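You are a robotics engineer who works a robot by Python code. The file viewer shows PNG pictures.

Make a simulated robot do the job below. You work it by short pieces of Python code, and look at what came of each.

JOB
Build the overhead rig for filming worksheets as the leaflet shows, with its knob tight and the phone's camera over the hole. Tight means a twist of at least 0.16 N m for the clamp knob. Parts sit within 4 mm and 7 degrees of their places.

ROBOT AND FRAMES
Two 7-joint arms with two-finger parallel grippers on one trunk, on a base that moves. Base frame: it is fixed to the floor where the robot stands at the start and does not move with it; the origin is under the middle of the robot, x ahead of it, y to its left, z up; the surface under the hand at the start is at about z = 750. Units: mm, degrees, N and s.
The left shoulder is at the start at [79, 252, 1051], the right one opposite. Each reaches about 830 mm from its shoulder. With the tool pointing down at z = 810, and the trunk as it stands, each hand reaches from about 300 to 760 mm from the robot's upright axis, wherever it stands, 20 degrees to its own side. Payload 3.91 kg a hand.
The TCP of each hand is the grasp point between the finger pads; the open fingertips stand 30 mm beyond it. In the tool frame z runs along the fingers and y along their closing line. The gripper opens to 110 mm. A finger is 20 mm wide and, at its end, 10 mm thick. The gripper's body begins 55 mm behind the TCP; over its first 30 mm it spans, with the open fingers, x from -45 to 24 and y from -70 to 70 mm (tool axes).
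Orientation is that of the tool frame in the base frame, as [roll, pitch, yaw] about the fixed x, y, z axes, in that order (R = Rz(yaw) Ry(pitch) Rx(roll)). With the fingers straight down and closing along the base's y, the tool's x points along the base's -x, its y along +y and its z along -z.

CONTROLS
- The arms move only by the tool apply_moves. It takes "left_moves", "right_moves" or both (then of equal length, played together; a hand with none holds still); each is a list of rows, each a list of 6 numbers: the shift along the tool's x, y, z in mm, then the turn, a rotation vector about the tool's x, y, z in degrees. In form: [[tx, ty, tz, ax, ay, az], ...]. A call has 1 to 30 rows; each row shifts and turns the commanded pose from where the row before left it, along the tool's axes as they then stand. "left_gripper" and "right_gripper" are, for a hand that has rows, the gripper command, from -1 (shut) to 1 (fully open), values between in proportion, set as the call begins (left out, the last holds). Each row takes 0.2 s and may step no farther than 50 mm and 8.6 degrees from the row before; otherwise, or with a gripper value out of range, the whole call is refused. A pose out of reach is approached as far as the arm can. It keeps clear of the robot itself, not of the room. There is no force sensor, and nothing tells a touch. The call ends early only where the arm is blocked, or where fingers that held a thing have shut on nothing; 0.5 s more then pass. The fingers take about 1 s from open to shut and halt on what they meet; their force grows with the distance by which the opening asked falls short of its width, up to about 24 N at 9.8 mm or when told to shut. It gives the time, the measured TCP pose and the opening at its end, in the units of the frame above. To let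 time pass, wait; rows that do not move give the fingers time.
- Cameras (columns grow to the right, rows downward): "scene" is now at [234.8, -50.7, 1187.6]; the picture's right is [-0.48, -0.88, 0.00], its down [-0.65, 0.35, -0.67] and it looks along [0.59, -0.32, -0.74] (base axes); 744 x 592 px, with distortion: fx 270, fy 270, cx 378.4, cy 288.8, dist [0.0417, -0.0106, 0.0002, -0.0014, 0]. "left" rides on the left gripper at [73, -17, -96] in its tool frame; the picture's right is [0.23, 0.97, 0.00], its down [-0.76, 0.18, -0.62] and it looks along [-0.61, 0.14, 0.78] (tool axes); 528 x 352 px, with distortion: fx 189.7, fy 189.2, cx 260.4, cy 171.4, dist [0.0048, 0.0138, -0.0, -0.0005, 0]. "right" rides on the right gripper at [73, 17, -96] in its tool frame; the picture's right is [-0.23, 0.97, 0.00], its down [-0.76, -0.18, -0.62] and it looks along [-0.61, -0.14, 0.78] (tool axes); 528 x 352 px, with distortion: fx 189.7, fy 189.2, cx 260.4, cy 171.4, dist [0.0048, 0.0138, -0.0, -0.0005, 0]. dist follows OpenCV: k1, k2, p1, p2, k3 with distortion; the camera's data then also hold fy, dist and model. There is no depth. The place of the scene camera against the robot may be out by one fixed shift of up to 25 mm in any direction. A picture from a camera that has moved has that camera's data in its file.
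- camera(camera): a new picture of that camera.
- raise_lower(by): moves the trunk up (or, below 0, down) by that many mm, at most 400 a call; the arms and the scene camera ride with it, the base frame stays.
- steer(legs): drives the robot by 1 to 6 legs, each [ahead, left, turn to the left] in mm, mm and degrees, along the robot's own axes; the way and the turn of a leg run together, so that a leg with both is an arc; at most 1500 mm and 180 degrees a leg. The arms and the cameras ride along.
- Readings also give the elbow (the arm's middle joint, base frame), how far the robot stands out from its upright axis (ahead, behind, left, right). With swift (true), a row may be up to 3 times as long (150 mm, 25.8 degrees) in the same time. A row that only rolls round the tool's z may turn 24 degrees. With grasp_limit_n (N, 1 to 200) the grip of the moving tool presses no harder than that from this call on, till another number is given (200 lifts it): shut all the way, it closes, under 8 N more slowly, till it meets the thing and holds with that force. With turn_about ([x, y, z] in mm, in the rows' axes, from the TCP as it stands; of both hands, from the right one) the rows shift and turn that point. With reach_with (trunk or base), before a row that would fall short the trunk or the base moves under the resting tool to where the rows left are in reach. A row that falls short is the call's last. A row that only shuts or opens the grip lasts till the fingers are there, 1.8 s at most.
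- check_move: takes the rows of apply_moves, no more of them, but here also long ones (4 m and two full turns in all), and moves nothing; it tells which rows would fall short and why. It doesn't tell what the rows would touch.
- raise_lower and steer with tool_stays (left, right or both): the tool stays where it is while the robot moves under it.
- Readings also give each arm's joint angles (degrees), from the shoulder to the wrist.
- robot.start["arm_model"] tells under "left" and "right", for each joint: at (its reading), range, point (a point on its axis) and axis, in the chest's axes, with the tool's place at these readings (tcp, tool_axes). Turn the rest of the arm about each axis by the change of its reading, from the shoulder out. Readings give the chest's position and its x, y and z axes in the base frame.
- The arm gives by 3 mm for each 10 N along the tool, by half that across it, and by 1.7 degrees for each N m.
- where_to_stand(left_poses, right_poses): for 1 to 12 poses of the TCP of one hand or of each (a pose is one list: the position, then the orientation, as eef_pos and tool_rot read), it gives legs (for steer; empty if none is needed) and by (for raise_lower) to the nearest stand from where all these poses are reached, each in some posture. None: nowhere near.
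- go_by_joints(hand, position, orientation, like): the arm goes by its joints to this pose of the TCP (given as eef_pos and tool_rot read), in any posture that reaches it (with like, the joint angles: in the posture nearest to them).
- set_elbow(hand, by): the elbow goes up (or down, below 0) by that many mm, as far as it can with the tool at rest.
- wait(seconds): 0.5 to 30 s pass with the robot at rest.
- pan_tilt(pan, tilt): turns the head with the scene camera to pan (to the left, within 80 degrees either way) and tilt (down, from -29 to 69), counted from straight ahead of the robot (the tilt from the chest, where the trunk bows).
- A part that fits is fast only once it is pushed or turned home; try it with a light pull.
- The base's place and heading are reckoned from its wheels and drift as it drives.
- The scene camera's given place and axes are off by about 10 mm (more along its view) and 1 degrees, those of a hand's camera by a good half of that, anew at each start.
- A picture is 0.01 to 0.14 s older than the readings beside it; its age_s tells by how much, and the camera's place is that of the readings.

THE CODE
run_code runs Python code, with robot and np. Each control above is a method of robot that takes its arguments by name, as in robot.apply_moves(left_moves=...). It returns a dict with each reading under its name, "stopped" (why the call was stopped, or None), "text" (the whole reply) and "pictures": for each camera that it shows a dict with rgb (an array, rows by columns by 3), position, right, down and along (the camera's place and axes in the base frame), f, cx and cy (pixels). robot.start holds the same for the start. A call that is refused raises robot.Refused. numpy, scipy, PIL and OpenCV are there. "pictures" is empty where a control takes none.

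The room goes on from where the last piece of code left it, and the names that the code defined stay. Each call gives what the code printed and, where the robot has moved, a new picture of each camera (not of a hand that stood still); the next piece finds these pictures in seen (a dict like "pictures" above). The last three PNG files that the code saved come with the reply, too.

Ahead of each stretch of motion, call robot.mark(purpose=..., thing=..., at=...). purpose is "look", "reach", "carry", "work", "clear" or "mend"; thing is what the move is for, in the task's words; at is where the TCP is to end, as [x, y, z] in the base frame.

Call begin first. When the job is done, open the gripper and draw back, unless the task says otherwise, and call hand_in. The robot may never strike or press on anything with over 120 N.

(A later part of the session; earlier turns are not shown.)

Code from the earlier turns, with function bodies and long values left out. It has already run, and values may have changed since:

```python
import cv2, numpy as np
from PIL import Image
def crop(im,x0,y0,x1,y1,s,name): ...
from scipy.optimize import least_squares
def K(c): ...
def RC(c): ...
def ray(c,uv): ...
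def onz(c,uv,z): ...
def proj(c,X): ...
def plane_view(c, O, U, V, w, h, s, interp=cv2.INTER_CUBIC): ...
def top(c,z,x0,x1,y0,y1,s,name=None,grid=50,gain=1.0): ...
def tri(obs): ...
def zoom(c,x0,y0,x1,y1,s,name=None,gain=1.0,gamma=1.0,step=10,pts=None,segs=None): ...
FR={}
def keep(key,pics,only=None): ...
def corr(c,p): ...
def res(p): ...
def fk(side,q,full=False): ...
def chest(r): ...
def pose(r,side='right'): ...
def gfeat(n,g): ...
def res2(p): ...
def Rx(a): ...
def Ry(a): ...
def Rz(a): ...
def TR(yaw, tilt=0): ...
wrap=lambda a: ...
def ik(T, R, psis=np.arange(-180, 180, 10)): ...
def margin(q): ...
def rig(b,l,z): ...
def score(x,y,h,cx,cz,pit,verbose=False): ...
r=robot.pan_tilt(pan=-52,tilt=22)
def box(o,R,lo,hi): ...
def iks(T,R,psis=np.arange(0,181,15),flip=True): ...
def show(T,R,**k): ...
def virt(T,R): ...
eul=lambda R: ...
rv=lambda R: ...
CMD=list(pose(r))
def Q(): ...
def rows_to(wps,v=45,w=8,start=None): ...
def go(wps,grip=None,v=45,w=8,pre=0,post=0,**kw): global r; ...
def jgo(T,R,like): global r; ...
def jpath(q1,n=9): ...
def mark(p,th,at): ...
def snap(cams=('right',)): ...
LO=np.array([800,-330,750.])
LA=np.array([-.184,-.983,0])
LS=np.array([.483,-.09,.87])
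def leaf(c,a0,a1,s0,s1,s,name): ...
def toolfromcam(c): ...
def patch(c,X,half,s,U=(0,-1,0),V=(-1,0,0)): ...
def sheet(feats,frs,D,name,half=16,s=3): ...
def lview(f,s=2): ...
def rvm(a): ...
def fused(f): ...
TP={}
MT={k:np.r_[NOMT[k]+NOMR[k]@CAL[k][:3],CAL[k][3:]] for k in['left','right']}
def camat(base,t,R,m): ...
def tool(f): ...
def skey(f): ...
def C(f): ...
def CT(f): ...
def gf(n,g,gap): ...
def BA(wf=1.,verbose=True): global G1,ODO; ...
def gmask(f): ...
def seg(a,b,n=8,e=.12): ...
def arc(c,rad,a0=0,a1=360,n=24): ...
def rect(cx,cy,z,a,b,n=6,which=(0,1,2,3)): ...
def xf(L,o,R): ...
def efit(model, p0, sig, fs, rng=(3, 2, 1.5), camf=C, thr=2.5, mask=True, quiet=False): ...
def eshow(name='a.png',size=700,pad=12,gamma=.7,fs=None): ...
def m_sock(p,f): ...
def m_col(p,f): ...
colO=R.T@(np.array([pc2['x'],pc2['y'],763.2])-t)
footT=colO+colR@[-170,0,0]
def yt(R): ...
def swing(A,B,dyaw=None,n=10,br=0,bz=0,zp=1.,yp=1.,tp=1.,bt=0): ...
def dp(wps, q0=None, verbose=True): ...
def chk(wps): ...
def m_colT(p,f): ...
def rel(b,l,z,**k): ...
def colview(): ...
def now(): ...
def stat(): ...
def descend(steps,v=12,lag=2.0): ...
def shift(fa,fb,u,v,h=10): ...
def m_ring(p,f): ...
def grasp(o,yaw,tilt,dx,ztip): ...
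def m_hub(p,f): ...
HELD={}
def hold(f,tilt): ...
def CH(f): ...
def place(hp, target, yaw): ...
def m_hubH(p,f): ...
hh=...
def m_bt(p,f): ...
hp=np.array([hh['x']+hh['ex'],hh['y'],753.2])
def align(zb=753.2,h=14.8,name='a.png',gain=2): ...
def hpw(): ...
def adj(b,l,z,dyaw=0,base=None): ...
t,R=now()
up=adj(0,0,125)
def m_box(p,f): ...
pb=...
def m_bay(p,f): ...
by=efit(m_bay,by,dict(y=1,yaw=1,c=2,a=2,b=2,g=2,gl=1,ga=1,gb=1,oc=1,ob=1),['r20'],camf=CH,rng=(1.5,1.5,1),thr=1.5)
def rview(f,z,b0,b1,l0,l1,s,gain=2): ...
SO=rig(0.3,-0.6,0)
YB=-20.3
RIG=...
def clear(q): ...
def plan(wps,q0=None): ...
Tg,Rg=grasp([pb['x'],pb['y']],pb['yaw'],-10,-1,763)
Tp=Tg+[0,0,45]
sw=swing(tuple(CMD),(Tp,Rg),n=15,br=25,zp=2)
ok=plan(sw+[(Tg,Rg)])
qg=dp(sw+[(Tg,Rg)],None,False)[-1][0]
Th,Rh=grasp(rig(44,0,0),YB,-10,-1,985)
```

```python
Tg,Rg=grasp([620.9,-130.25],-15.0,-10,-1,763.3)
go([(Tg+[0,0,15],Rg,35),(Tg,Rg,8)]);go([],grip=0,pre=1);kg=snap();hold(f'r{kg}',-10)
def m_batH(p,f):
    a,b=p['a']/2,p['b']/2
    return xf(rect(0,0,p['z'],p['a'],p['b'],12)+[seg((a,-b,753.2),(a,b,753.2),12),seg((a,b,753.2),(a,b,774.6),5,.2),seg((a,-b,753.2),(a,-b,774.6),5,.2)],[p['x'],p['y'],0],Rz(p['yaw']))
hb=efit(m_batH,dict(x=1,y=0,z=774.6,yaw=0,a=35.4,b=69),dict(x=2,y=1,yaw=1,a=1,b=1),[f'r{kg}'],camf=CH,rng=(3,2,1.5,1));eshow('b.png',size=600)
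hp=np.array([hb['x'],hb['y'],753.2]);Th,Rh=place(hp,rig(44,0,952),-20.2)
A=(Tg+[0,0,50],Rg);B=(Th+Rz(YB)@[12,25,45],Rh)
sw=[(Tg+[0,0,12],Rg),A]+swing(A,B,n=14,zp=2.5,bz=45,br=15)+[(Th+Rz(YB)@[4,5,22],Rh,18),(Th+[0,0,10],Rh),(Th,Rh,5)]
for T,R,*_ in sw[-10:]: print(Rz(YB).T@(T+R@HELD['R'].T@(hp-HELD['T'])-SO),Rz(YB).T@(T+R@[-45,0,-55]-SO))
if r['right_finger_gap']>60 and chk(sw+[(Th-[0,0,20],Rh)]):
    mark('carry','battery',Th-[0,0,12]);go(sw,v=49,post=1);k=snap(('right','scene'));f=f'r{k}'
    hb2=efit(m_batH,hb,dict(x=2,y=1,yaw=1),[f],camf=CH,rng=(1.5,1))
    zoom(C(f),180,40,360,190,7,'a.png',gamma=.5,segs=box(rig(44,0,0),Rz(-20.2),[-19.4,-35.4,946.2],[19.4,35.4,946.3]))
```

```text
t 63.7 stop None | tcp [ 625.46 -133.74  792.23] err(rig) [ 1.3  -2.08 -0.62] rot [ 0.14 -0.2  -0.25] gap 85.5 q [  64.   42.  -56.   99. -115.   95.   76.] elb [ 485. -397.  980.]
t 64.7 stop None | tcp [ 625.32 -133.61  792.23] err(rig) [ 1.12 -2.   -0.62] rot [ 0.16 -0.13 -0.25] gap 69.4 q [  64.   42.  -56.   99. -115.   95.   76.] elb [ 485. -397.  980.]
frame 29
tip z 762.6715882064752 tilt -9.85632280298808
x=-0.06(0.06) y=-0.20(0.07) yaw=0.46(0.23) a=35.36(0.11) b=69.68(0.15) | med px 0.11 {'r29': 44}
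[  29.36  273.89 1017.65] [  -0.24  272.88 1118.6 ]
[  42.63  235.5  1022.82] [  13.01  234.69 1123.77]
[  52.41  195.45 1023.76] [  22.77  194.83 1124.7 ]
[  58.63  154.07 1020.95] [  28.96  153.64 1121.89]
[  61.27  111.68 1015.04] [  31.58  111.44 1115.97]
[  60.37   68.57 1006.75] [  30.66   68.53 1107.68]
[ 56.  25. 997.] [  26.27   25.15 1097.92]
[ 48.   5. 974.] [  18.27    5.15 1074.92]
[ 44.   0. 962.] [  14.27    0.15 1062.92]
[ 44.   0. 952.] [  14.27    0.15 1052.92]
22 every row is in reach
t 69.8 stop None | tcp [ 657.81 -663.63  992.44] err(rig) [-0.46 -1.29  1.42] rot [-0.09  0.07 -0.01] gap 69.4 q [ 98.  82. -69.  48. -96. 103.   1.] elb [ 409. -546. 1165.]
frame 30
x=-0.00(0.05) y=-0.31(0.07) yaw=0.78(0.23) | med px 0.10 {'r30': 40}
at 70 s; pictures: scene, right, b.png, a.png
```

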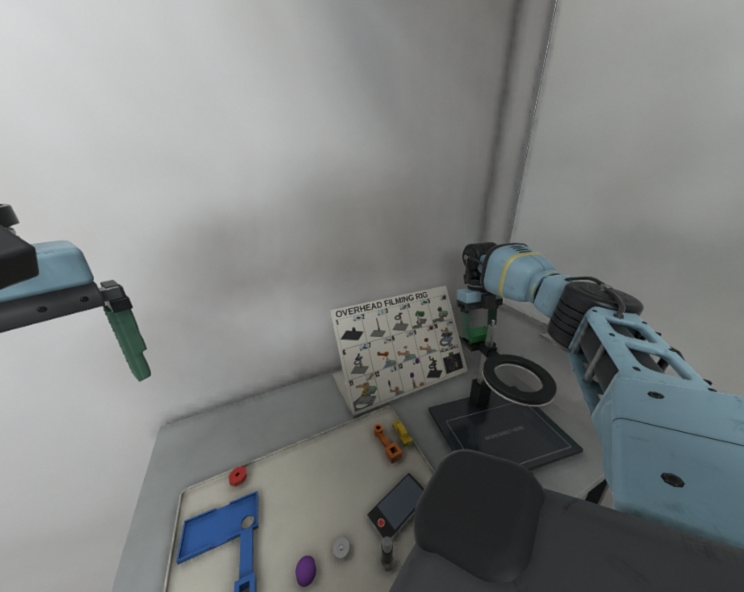

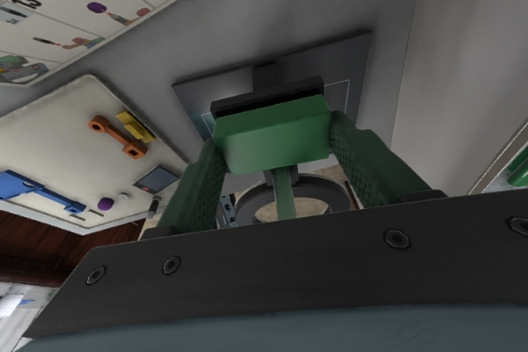

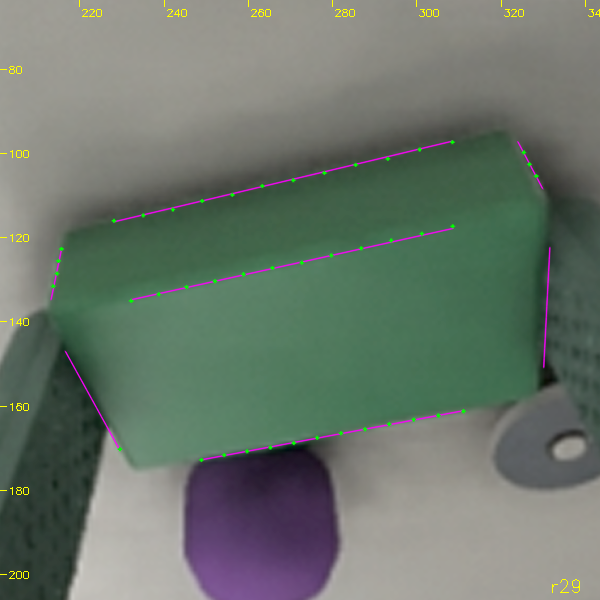

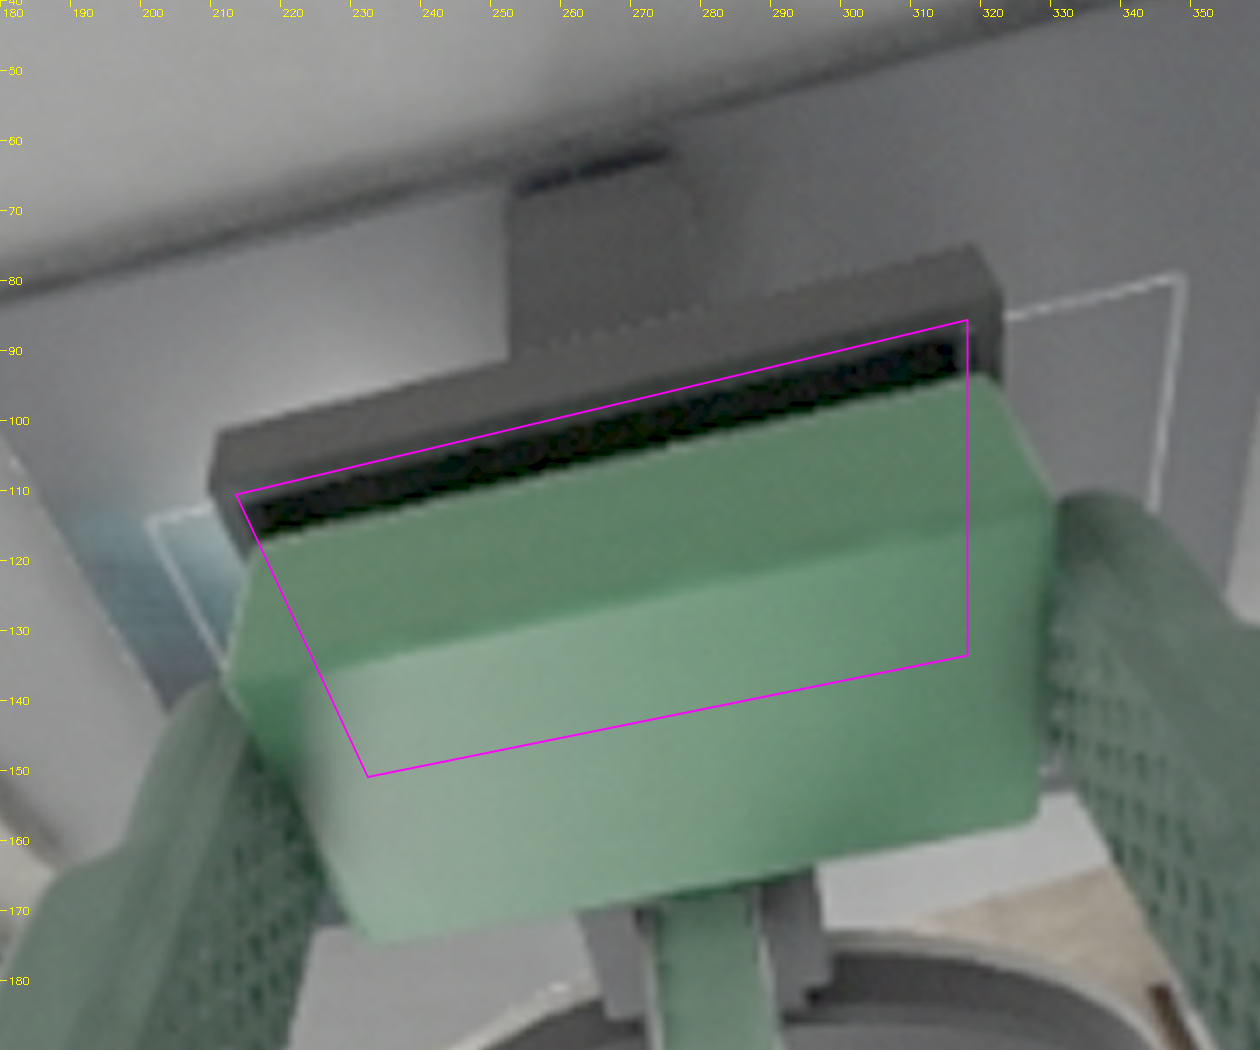

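```python
def m_bayB(p,f):
    E=[seg((22,-38,-11.8),(22,38,-11.8),12),seg((19.4,-35,0),(19.4,35,0),12),seg((22,-38,0),(22,38,0),12)]
    for s in(-1,1): E+=[seg((22,s*38,-11.8),(22,s*38,0),4,.25),seg((22,s*38,0),(14,s*38,0),4,.2),seg((19,s*35.4,0),(15.5,s*35.4,0),3,.3)]
    return xf(E,[p['x'],p['y'],p['z']],Rz(p['yaw']))
def bayrel(f):
    t,R=fused(f);w=Rz(YB).T@(t+R@HELD['R'].T@(hp-HELD['T'])-SO);print('battery',w)
    o=hp+np.array([44,0.5,946.8])-w
    p=efit(m_bayB,dict(x=o[0],y=o[1],z=o[2],yaw=0),dict(x=2,y=2,z=.6,yaw=1),[f],camf=CH,rng=(1.5,1.2,1),thr=1.5);print('bay - battery',np.array([p['x'],p['y'],p['z']])-hp);eshow(size=900,gamma=.5)
bayrel('r30')
```

```text
battery [ 43.5   -1.35 953.42]
x=0.06(0.08) y=0.80(0.05) z=747.14(0.16) yaw=0.03(0.14) | med px 0.10 {'r30': 58}
bay - battery [ 0.11  1.01 -6.06]
at 70 s; pictures: a.png
```

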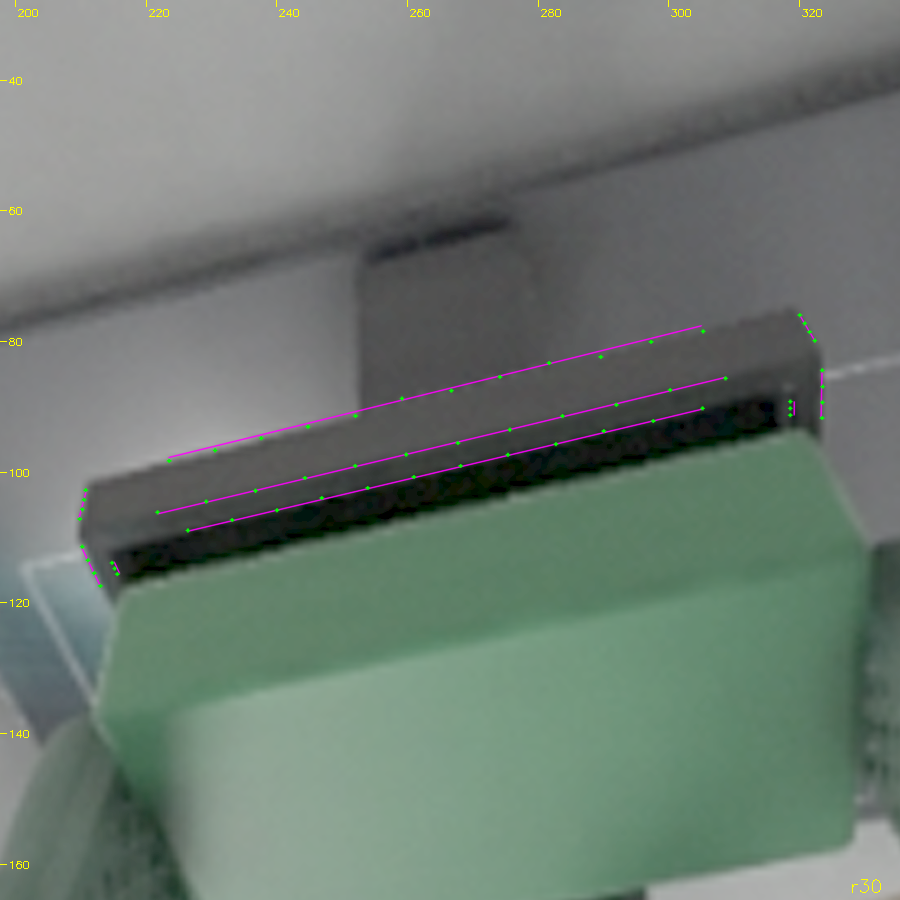

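```python
go([adj(0.1,1.0,-3.5,-0.3)],v=4,post=1);k=snap();bayrel(f'r{k}')
```

```text
t 70.6 stop None | tcp [ 660.26 -663.22  988.62] err(rig) [ 1.6  -1.02  1.09] rot [-0.11  0.03 -0.16] gap 69.4 q [ 98.  81. -69.  48. -96. 103.   1.] elb [ 412. -547. 1163.]
frame 31
battery [ 45.68  -0.08 949.59]
x=-1.45(0.09) y=-0.27(0.06) z=750.96(0.16) yaw=0.44(0.16) | med px 0.11 {'r31': 45}
bay - battery [-1.39 -0.07 -2.24]
at 71 s; pictures: scene, right, a.png
```

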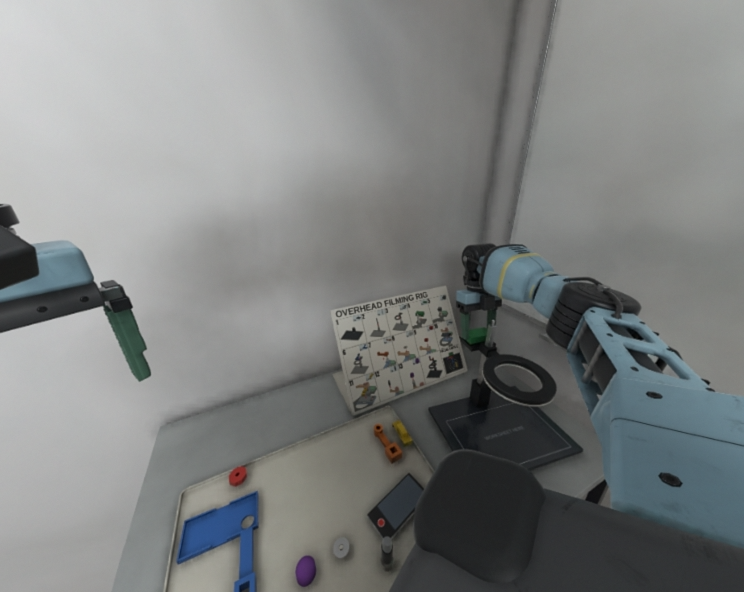

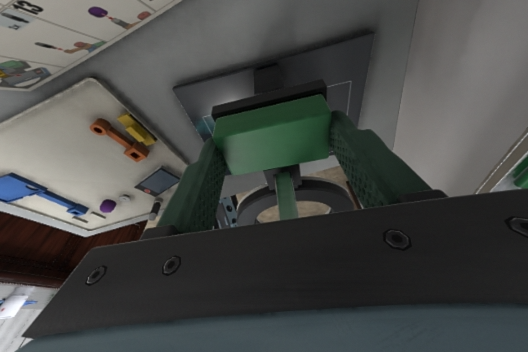

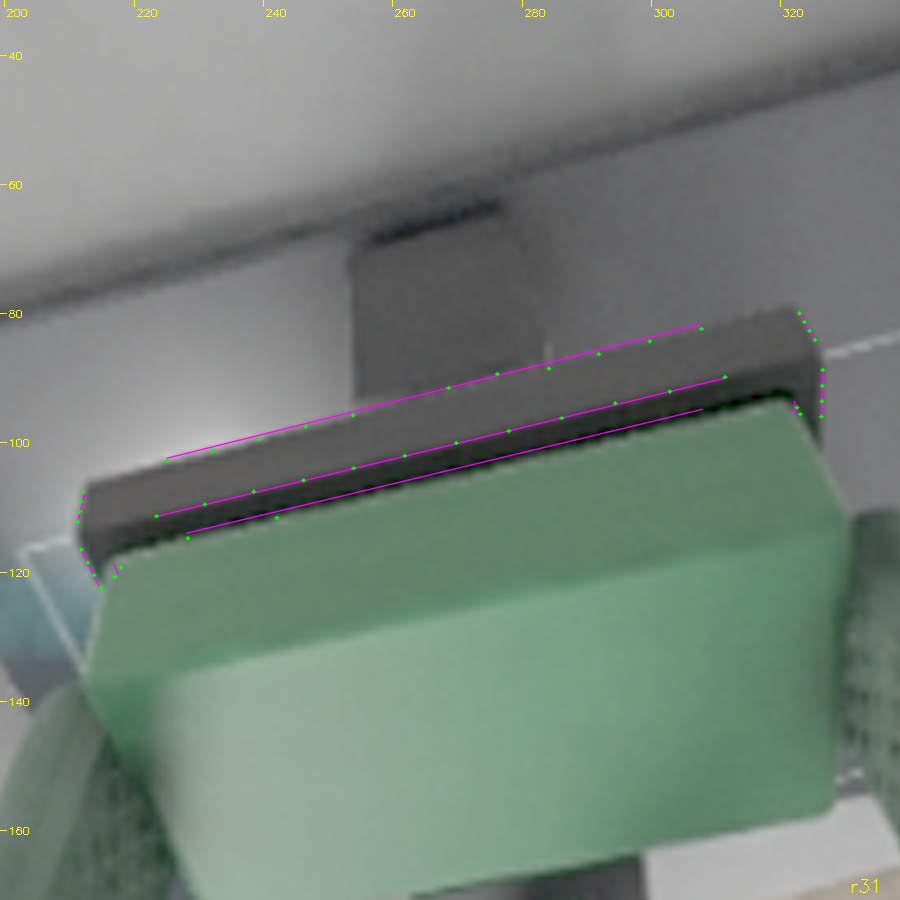

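```python
a=adj(-1.4,0,-.3);b=adj(0,0,-9,base=a);mark('work','battery',b[0]);go([a,b],v=3,post=1);k=snap(('right','scene'));bayrel(f'r{k}')
hb2=efit(lambda p,f:m_batH(p,f)[:4],hb,dict(x=2,y=1,yaw=1),[f'r{k}'],camf=CH,rng=(1.5,1))
```

```text
t 71.6 stop None | tcp [ 657.57 -662.21  980.79] err(rig) [ 0.12 -1.    2.56] rot [-0.22 -0.07 -0.11] gap 69.4 q [ 96.  82. -70.  50. -94. 101.   2.] elb [ 407. -547. 1163.]
frame 32
battery [ 42.87  -0.15 941.76]
x=0.86(0.08) y=-0.28(0.05) z=758.94(0.13) yaw=0.34(0.15) | med px 0.11 {'r32': 57}
bay - battery [ 0.92 -0.08  5.74]
x=-0.08(0.05) y=0.38(0.35) yaw=0.19(0.24) | med px 0.12 {'r32': 27}
at 72 s; pictures: scene, right, a.png
```

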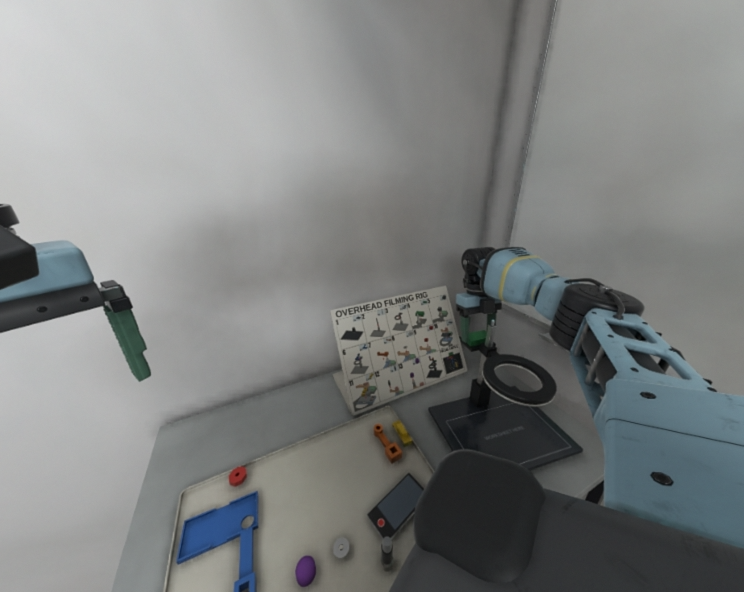

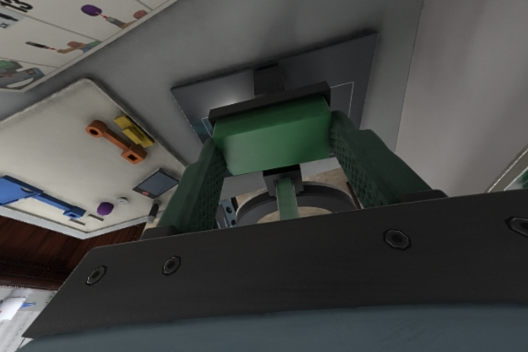

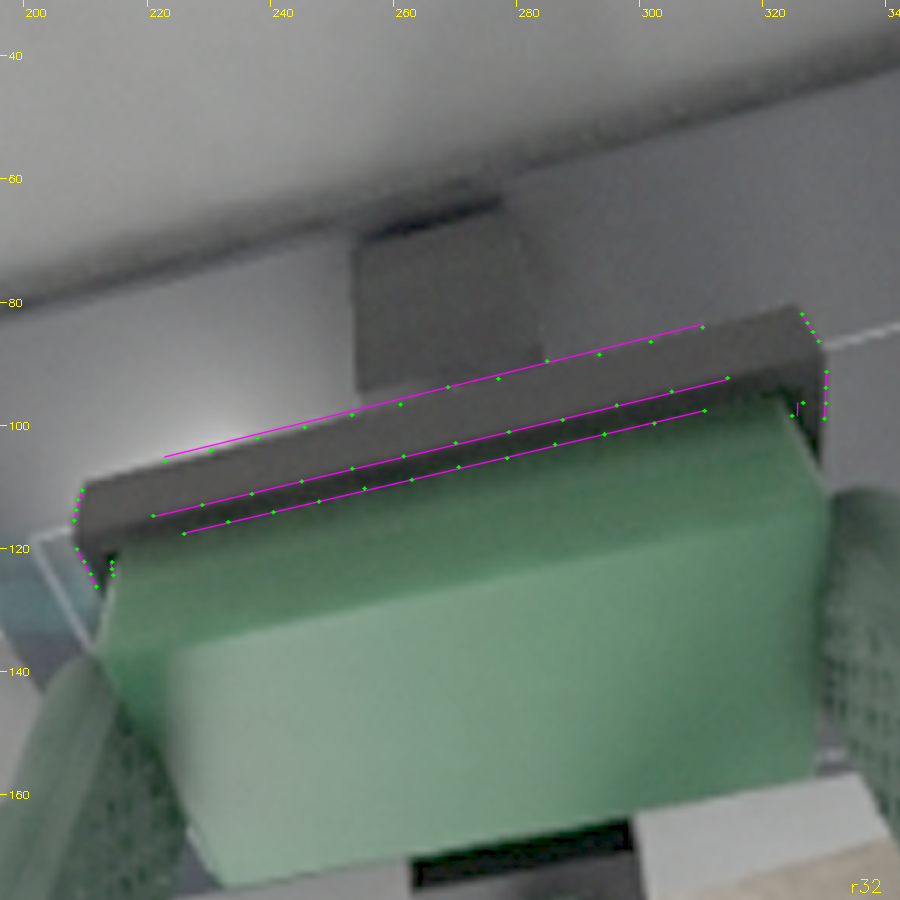

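```python
go([adj(0.6,0,-3.5)],v=2,post=1);k=snap(('right','scene'));bayrel(f'r{k}')
print(shift('s32',f's{k}',578,447,6),shift('s32',f's{k}',548,395,8))
```

```text
t 72.4 stop None | tcp [ 659.49 -661.84  976.94] err(rig) [1.19 0.01 2.21] rot [-0.09  0.03 -0.07] gap 69.4 q [ 96.  82. -70.  48. -94. 101.   2.] elb [ 411. -544. 1158.]
frame 33
battery [ 44.47   0.95 937.92]
x=-0.66(0.13) y=-0.47(0.08) z=761.80(0.22) yaw=0.46(0.18) | med px 0.12 {'r33': 40}
bay - battery [-0.6  -0.27  8.6 ]
(-0.125, 0.0, 0.998) (-0.125, -2.0, 0.994)
at 72 s; pictures: scene, right, a.png
```

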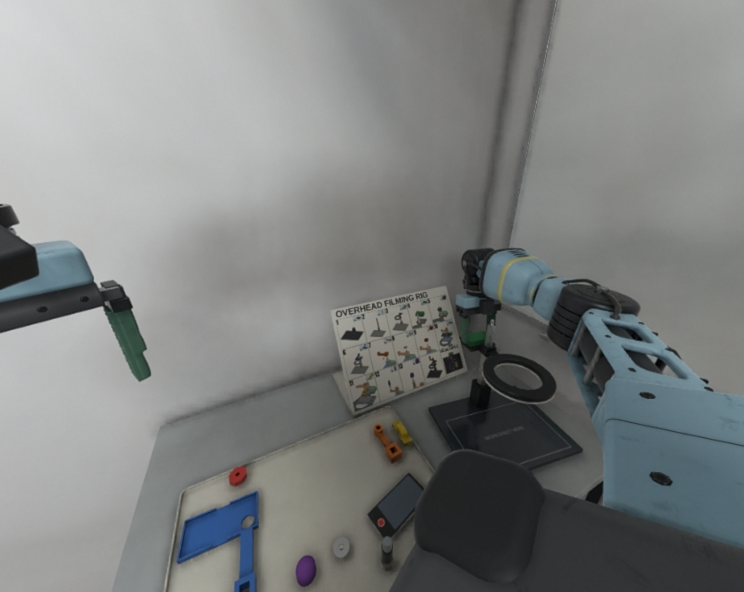

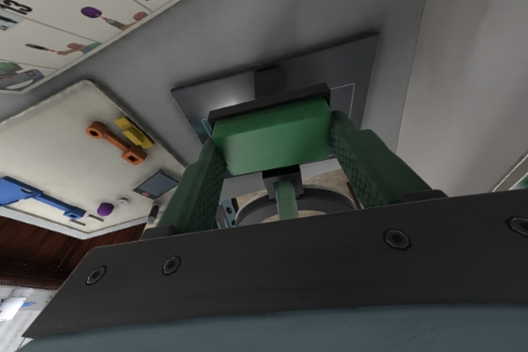

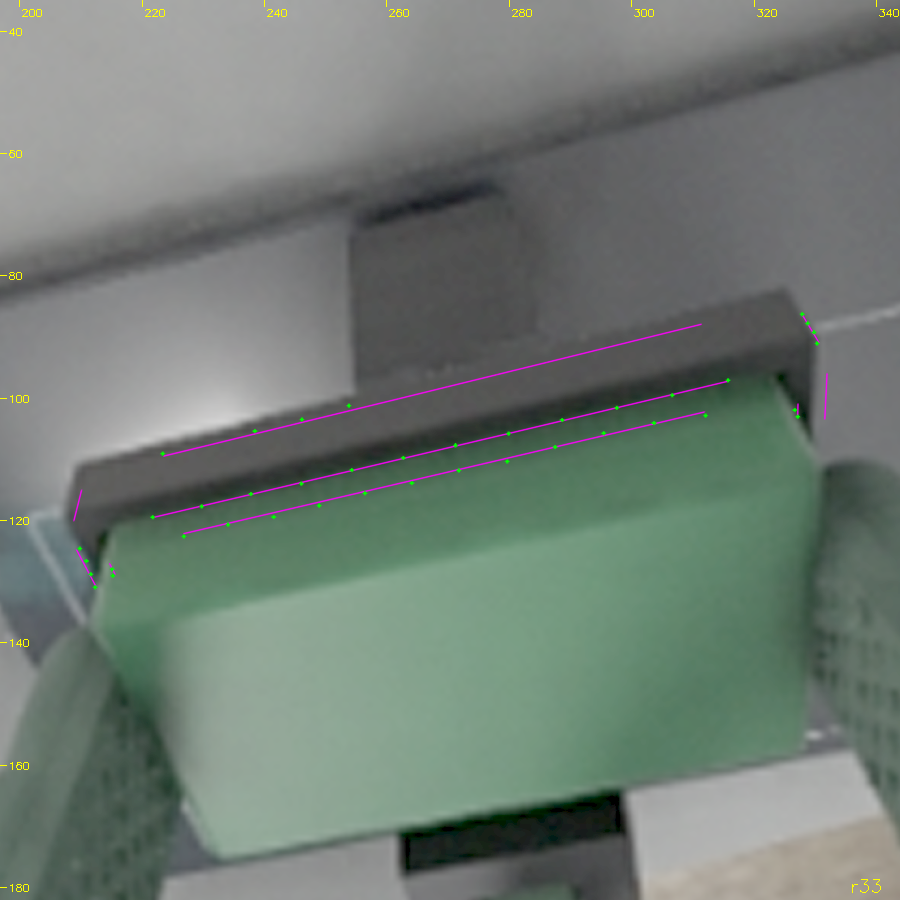

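```python
def bayrel2(f,z=759.5):
    p=efit(m_bayB,dict(x=0.3,y=-.3,z=z,yaw=0.3),dict(x=2,y=2,z=2,yaw=1),[f],camf=CH,rng=(1.5,1.2,1),thr=1.5,quiet=True);print(f,'bay - battery',np.array([p['x'],p['y'],p['z']])-hp)
bayrel2('r33')
go([adj(0,0,-3.5)],v=2,post=1);k=snap(('right','scene'));bayrel2(f'r{k}')
print(shift('s32',f's{k}',578,447,6),shift('s32',f's{k}',548,395,8))
go([adj(0,0,9.5)],v=3.5,post=1);k=snap(('right','scene'));bayrel2(f'r{k}',758.5)
print(shift('s32',f's{k}',578,447,6),shift('s32',f's{k}',548,395,8))
Image.fromarray(np.vstack([np.hstack([zoom(FR[g],195,70,345,150,5,gamma=.5,step=20) for g in gg]) for gg in[['r32','r33'],['r34','r35']]])).save('a.png')
```

```text
r33 bay - battery [0.66 0.32 6.33]
t 73.0 stop None | tcp [ 659.06 -661.89  976.78] err(rig) [ 0.81 -0.19  5.55] rot [-0.12  0.1  -0.11] gap 69.4 q [ 96.  82. -70.  48. -94. 101.   2.] elb [ 411. -544. 1158.]
frame 34
r34 bay - battery [0.65 0.3  6.39]
(-0.125, 0.0, 0.998) (0.125, -2.125, 0.993)
t 74.1 stop None | tcp [ 658.25 -662.32  981.42] err(rig) [ 0.2  -0.87  0.69] rot [-0.09 -0.38 -0.17] gap 69.4 q [ 96.  82. -69.  49. -94. 101.   2.] elb [ 406. -548. 1161.]
frame 35
r35 bay - battery [0.7  0.29 6.51]
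(0.25, 0.0, 0.998) (0.625, -2.875, 0.991)
at 74 s; pictures: scene, right, a.png
```

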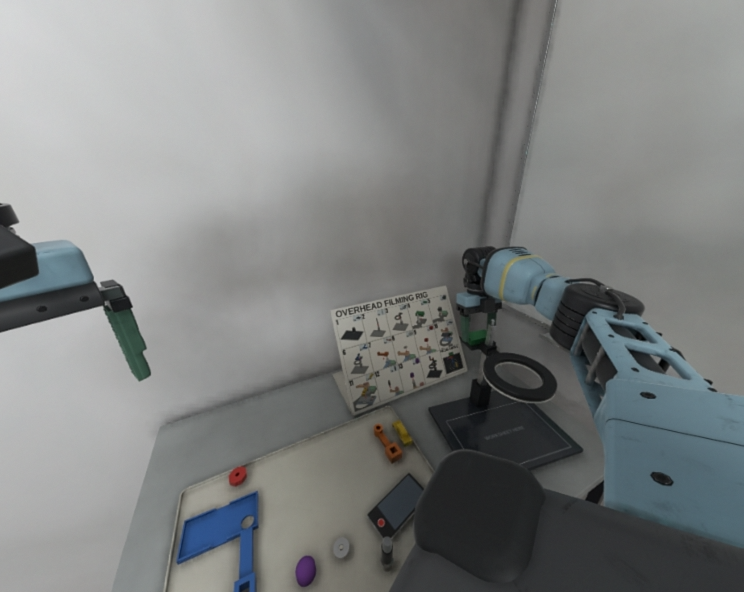

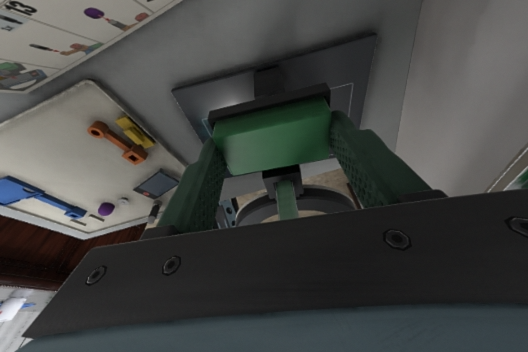

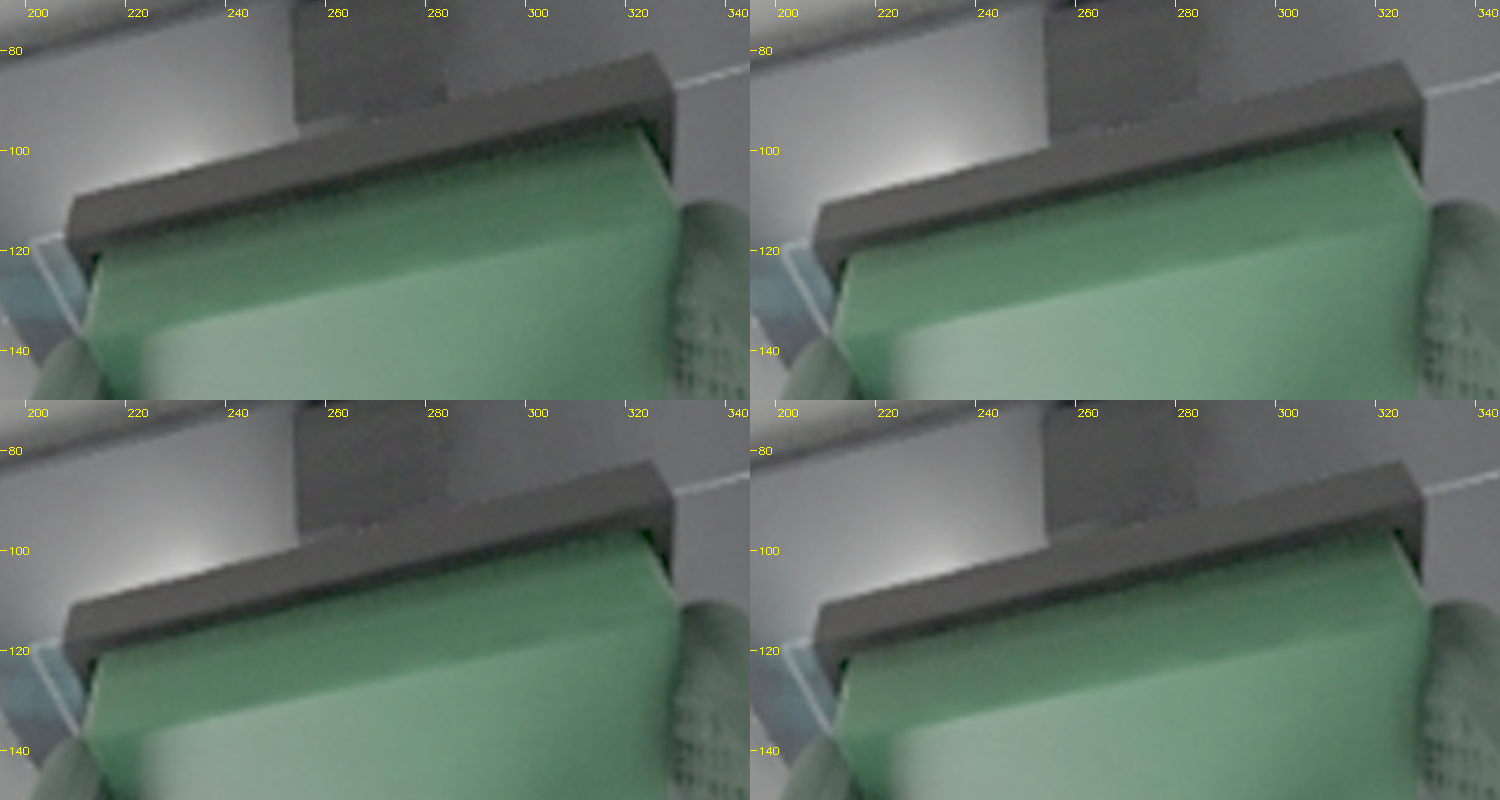

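```python
def shift2(fa,fb,x0,y0,x1,y1,w=3):
    s=20;A_=zoom(FR[fa],x0,y0,x1,y1,s,step=0);B_=zoom(FR[fb],x0-w,y0-w,x1+w,y1+w,s,step=0)
    cc=cv2.matchTemplate(B_,A_,cv2.TM_CCOEFF_NORMED);j,i=np.unravel_index(cc.argmax(),cc.shape);return (round(float(i/s-w),2),round(float(j/s-w),2),round(float(cc.max()),2))
print(proj(C('s30'),[rig(0,0,1028),rig(1,0,1028),rig(0,1,1028),rig(0,0,900)]))
for g in['s21','s27','s30','s32','s33','s34','s35']: print(g,'stud',shift2('s30',g,488,317,496,330),'lower',shift2('s30',g,476,360,484,374),'socket',shift2('s30',g,468,377,484,400),'plate',shift2('s30',g,424,402,440,416))
Image.fromarray(np.hstack([zoom(FR[g],465,310,510,410,7,gamma=.7) for g in['s27','s30','s32','s34','s35']])).save('a.png')
```

```text
[[492.57 321.4 ]
 [492.31 321.21]
 [492.24 321.46]
 [485.22 362.61]]
s21 stud (-3.0, 3.0, 0.09) lower (-0.1, 2.4, 0.68) socket (-0.2, 0.1, 0.98) plate (-0.1, 0.05, 1.0)
s27 stud (-0.15, -0.4, 0.54) lower (-0.1, -0.1, 0.98) socket (-0.05, 0.05, 1.0) plate (-0.05, 0.05, 1.0)
s30 stud (0.0, 0.0, 1.0) lower (0.0, 0.0, 1.0) socket (0.0, 0.0, 1.0) plate (0.0, 0.0, 1.0)
s32 stud (-0.25, 0.05, 0.96) lower (-0.05, -0.05, 0.99) socket (-0.05, -0.05, 1.0) plate (-0.1, 0.0, 1.0)
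s33 stud (-0.95, -0.1, 0.94) lower (-0.2, -0.85, 0.96) socket (-0.05, 0.05, 0.99) plate (0.0, 0.0, 1.0)
s34 stud (-1.0, 0.05, 0.95) lower (-0.2, -0.7, 0.97) socket (0.0, -0.05, 1.0) plate (0.0, 0.0, 1.0)
s35 stud (-0.35, -0.2, 0.96) lower (0.1, -1.85, 0.97) socket (0.05, -0.1, 0.99) plate (0.0, 0.0, 1.0)
at 74 s; pictures: a.png
```

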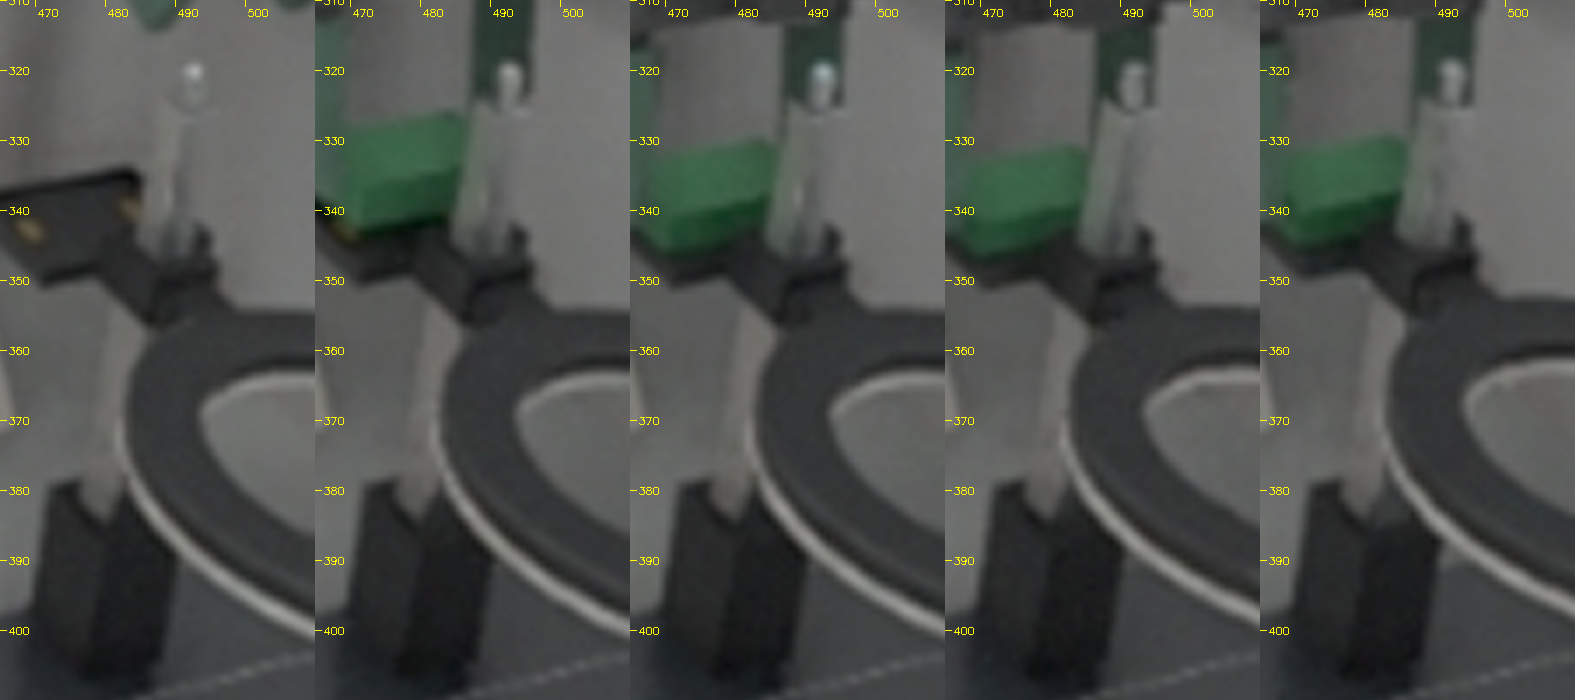

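```python
for g in['s12','s13','s14','s15','s21','s27']: print(g,'stud',shift2('s12',g,486,314,498,331),'upper',shift2('s12',g,482,318,498,344),'socket',shift2('s12',g,468,383,478,404))
Image.fromarray(np.hstack([zoom(FR[g],478,310,503,365,10,gamma=1.5,gain=1.8,step=5) for g in['s12','s13','s14','s15','s21','s27']])).save('a.png')
Image.fromarray(np.hstack([rview(f,833.5,-22,10,-22,22,8.5,gain=3.5) for f in['r12','r13','r14','r15']])).save('b.png')
Image.fromarray(np.hstack([rview(f,z,-16,16,-16,16,11.5,gain=1.8) for f,z in[('r12',933.3),('r13',933.3),('r14',936.4),('r15',933.3)]])).save('c.png')
```

```text
s12 stud (0.0, 0.0, 1.0) upper (0.0, 0.0, 1.0) socket (0.0, 0.0, 1.0)
s13 stud (0.25, 0.2, 0.66) upper (0.1, 0.15, 0.8) socket (0.0, 0.15, 1.0)
s14 stud (1.25, -1.25, 0.65) upper (0.95, -1.25, 0.79) socket (0.2, 0.2, 1.0)
s15 stud (-0.05, 1.1, 0.69) upper (0.0, 1.1, 0.83) socket (0.0, -0.05, 1.0)
s21 stud (0.75, -2.0, 0.09) upper (0.45, -1.65, -0.15) socket (0.25, 0.0, 1.0)
s27 stud (1.3, 0.0, 0.6) upper (1.25, -0.2, 0.69) socket (0.35, 0.05, 0.99)
at 74 s; pictures: a.png, b.png, c.png
```

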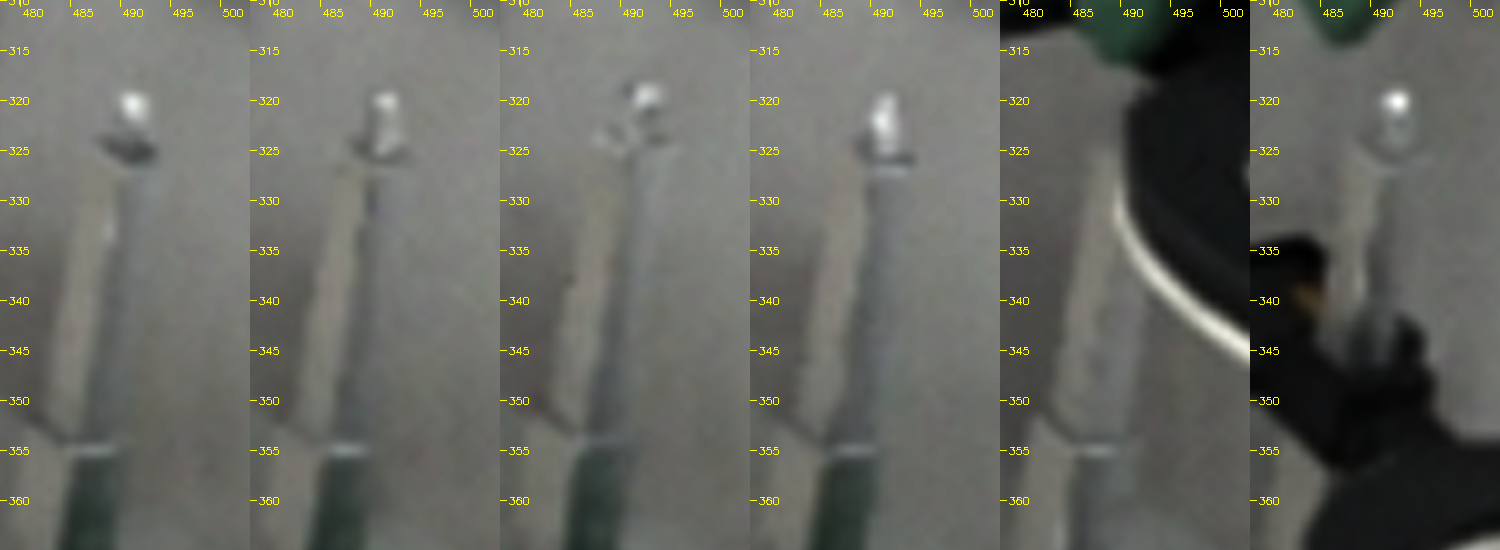

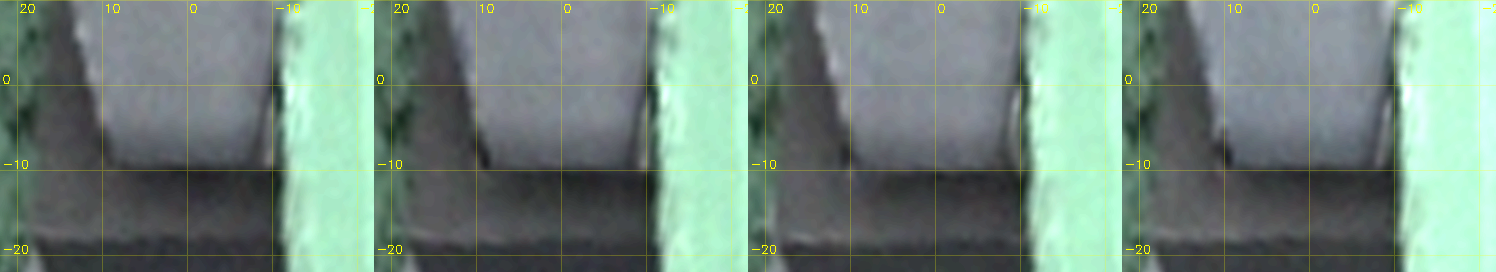

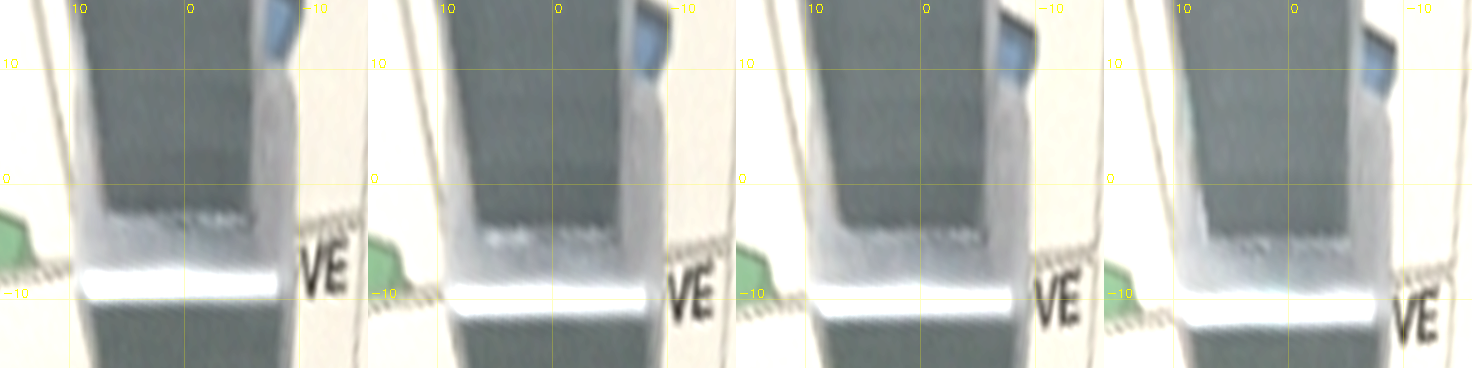

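```python
def relpose(fa,fb):
    ca=C(fa);ga=cv2.cvtColor(FR[fa]['rgb'],cv2.COLOR_RGB2GRAY);gb=cv2.cvtColor(FR[fb]['rgb'],cv2.COLOR_RGB2GRAY)
    gb=np.clip(gb*(ga[:180,:230].mean()/gb[:180,:230].mean()),0,255).astype(np.uint8)
    m=np.zeros_like(ga);cv2.fillPoly(m,[np.array([(8,8),(205,8),(238,130),(68,192),(8,125)]),np.array([(283,30),(292,30),(306,110),(288,116)])],1)
    m2=np.zeros_like(ga);cv2.fillPoly(m2,[np.array([(20,225),(125,180),(125,225),(75,255),(35,315)])],1)
    p1=cv2.goodFeaturesToTrack(ga,70,.02,7,mask=m)[:,0];p2=np.vstack([cv2.goodFeaturesToTrack(ga,10,.05,7,mask=m2)[:,0],[[178,199],[415,157]]]).astype(np.float32)
    n=np.cross(LA,LS);d=ray(ca,p1);X=np.vstack([ca['position']+d*((LO-ca['position'])@n/(d@n))[:,None],onz(ca,p2,765)]);p=np.vstack([p1,p2])
    q,st,e=cv2.calcOpticalFlowPyrLK(ga,gb,p,None,winSize=(13,13),maxLevel=1,criteria=(3,50,1e-3))
    t,R=tool(fa)
    s=least_squares(lambda e:((proj(camat(FR[fb],t+e[:3],rvm(e[3:])@R,MT['right']),X)-q)/.1).ravel(),np.zeros(6),loss='soft_l1');e=s.x
    TP[fb]=(t+e[:3],rvm(e[3:])@R);print(fb,'hand shift',Rz(YB).T@e[:3],'turn',Rz(YB).T@e[3:],'res',np.median(abs(s.fun))*.1,'| foot',Rz(YB).T@(TP[fb][0]+TP[fb][1]@footT-t-R@footT),'shoulder',Rz(YB).T@(TP[fb][0]+TP[fb][1]@colO-t-R@colO),'px of shoulder',shift2(fa,fb,231,45,274,74))
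for g in['r13','r14','r15']: relpose('r12',g)
```

```text
r13 hand shift [-0.13 -0.04 -0.32] turn [-0.03 -0.38  0.03] res 0.03267611416833205 | foot [ 0.69 -0.08 -0.12] shoulder [-0.45  0.   -0.13] px of shoulder (0.0, -0.5, 1.0)
r14 hand shift [-0.14 -0.18  2.86] turn [0.08 0.02 0.12] res 0.04333360465503233 | foot [-0.18  0.05  2.85] shoulder [-0.13 -0.18  2.86] px of shoulder (0.0, 0.05, 1.0)
r15 hand shift [-0.57  0.01 -0.67] turn [-0.11 -0.87  0.  ] res 0.04474050283610609 | foot [ 1.27 -0.23 -0.2 ] shoulder [-1.31  0.1  -0.24] px of shoulder (0.1, -1.3, 0.99)
at 74 s; pictures: none, as the robot has not moved
```

```python
go([adj(0,0,-6.5)],v=3.5)
up=adj(12,10,60);mark('clear','battery',up[0]);go([],grip=88,pre=1);go([adj(3,0,20)+(20,),up]);k=snap(('right','scene'))
psp=efit(m_hub,dict(x=469.5,y=-287.6,z=775.5,yaw=4,w=30,h=14.8),dict(x=1,y=1,z=2,yaw=4,w=1,h=1),['r5','r28','r0','l0','l1'],rng=(1.5,1.2,1),thr=1.5);eshow('a.png',size=500)
for yw in(90,-90):
    Tg,Rg=grasp([psp['x'],psp['y']],psp['yaw']+yw,30,1,766);Tp=Tg+[0,0,45]
    sw=swing(tuple(CMD),(Tp,Rg),n=16,br=25,zp=2,bz=40);plan(sw+[(Tg,Rg)])
    print([(int(ps),round(margin(q)),round(clear(q))) for q,ps,e in iks(Tg,Rg)])
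```

```text
t 74.9 stop None | tcp [ 658.95 -661.51  977.76] err(rig) [0.58 0.13 3.53] rot [-0.19 -0.03 -0.06] gap 69.4 q [ 96.  82. -69.  49. -94. 101.   2.] elb [ 411. -545. 1160.]
t 75.4 stop None | tcp [ 658.93 -661.33  975.2 ] err(rig) [0.5  0.29 0.97] rot [-0.19 -0.   -0.06] gap 88.2 q [ 96.  82. -69.  49. -94. 101.   2.] elb [ 408. -544. 1161.]
t 76.6 stop None | tcp [ 674.09 -658.14 1033.59] err(rig) [ 1.6  -1.46 -0.64] rot [-0.08  0.02 -0.08] gap 88.2 q [ 106.   77.  -66.   43. -104.  110.   -1.] elb [ 432. -532. 1172.]
frame 36
x=469.63(0.06) y=-287.64(0.06) z=775.61(0.07) yaw=5.74(0.46) w=29.79(0.12) h=14.42(0.10) | med px 0.13 {'r5': 53, 'r28': 51, 'r0': 56, 'l0': 56, 'l1': 56}
margin [8, 10, 11, 13, 15, 18, 20, 23, 24, 21, 30, 25, 20, 17, 14, 13, 7] 
psi [60, 60, 60, 60, 60, 60, 60, 60, 60, 60, 65, 70, 75, 80, 85, 90, 100] maxstep 18 
clear [113, 119, 124, 128, 130, 131, 131, 130, 129, 123, 124, 118, 102, 87, 75, 69, 48] 
end q [ 116.   97. -140.  126.  -88.   36.  -66.]
17 every row is in reach
[(15, 4, 76), (30, 16, 76), (45, 18, 71), (60, 18, 60), (75, 18, 51), (90, 18, 46), (105, 18, 49), (120, 18, 56), (135, 18, 64), (150, 13, 71), (165, 8, 75), (180, -4, 76)]
margin [3, 1, 27, 14, 0, 29, 29, 29, 30, 28, 22, 16, 12, 8, 5, 4, 4] 
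psi [50, 45, 110, 130, 150, 105, 105, 105, 105, 105, 110, 115, 120, 125, 130, 130, 130] maxstep 142 
clear [103, 103, 186, 212, 234, 231, 239, 240, 238, 235, 240, 241, 239, 236, 232, 212, 189] 
end q [-62. 140.  31. 134.  60. -78.  21.]
17 right hand would fall short: row 16 (row 16: joint 6, 7 at its end (1 is at the shoulder); short by 20.0 mm and 2.0 degrees; another posture of the arm reaches the last pose; with reach_with the robot looks for a place from which the rows are in reach)
[(0, -3, 289), (75, -3, 23), (105, 0, 87), (120, 7, 149), (120, -3, 149), (135, 3, 207)]
at 77 s; pictures: scene, right, a.png
```

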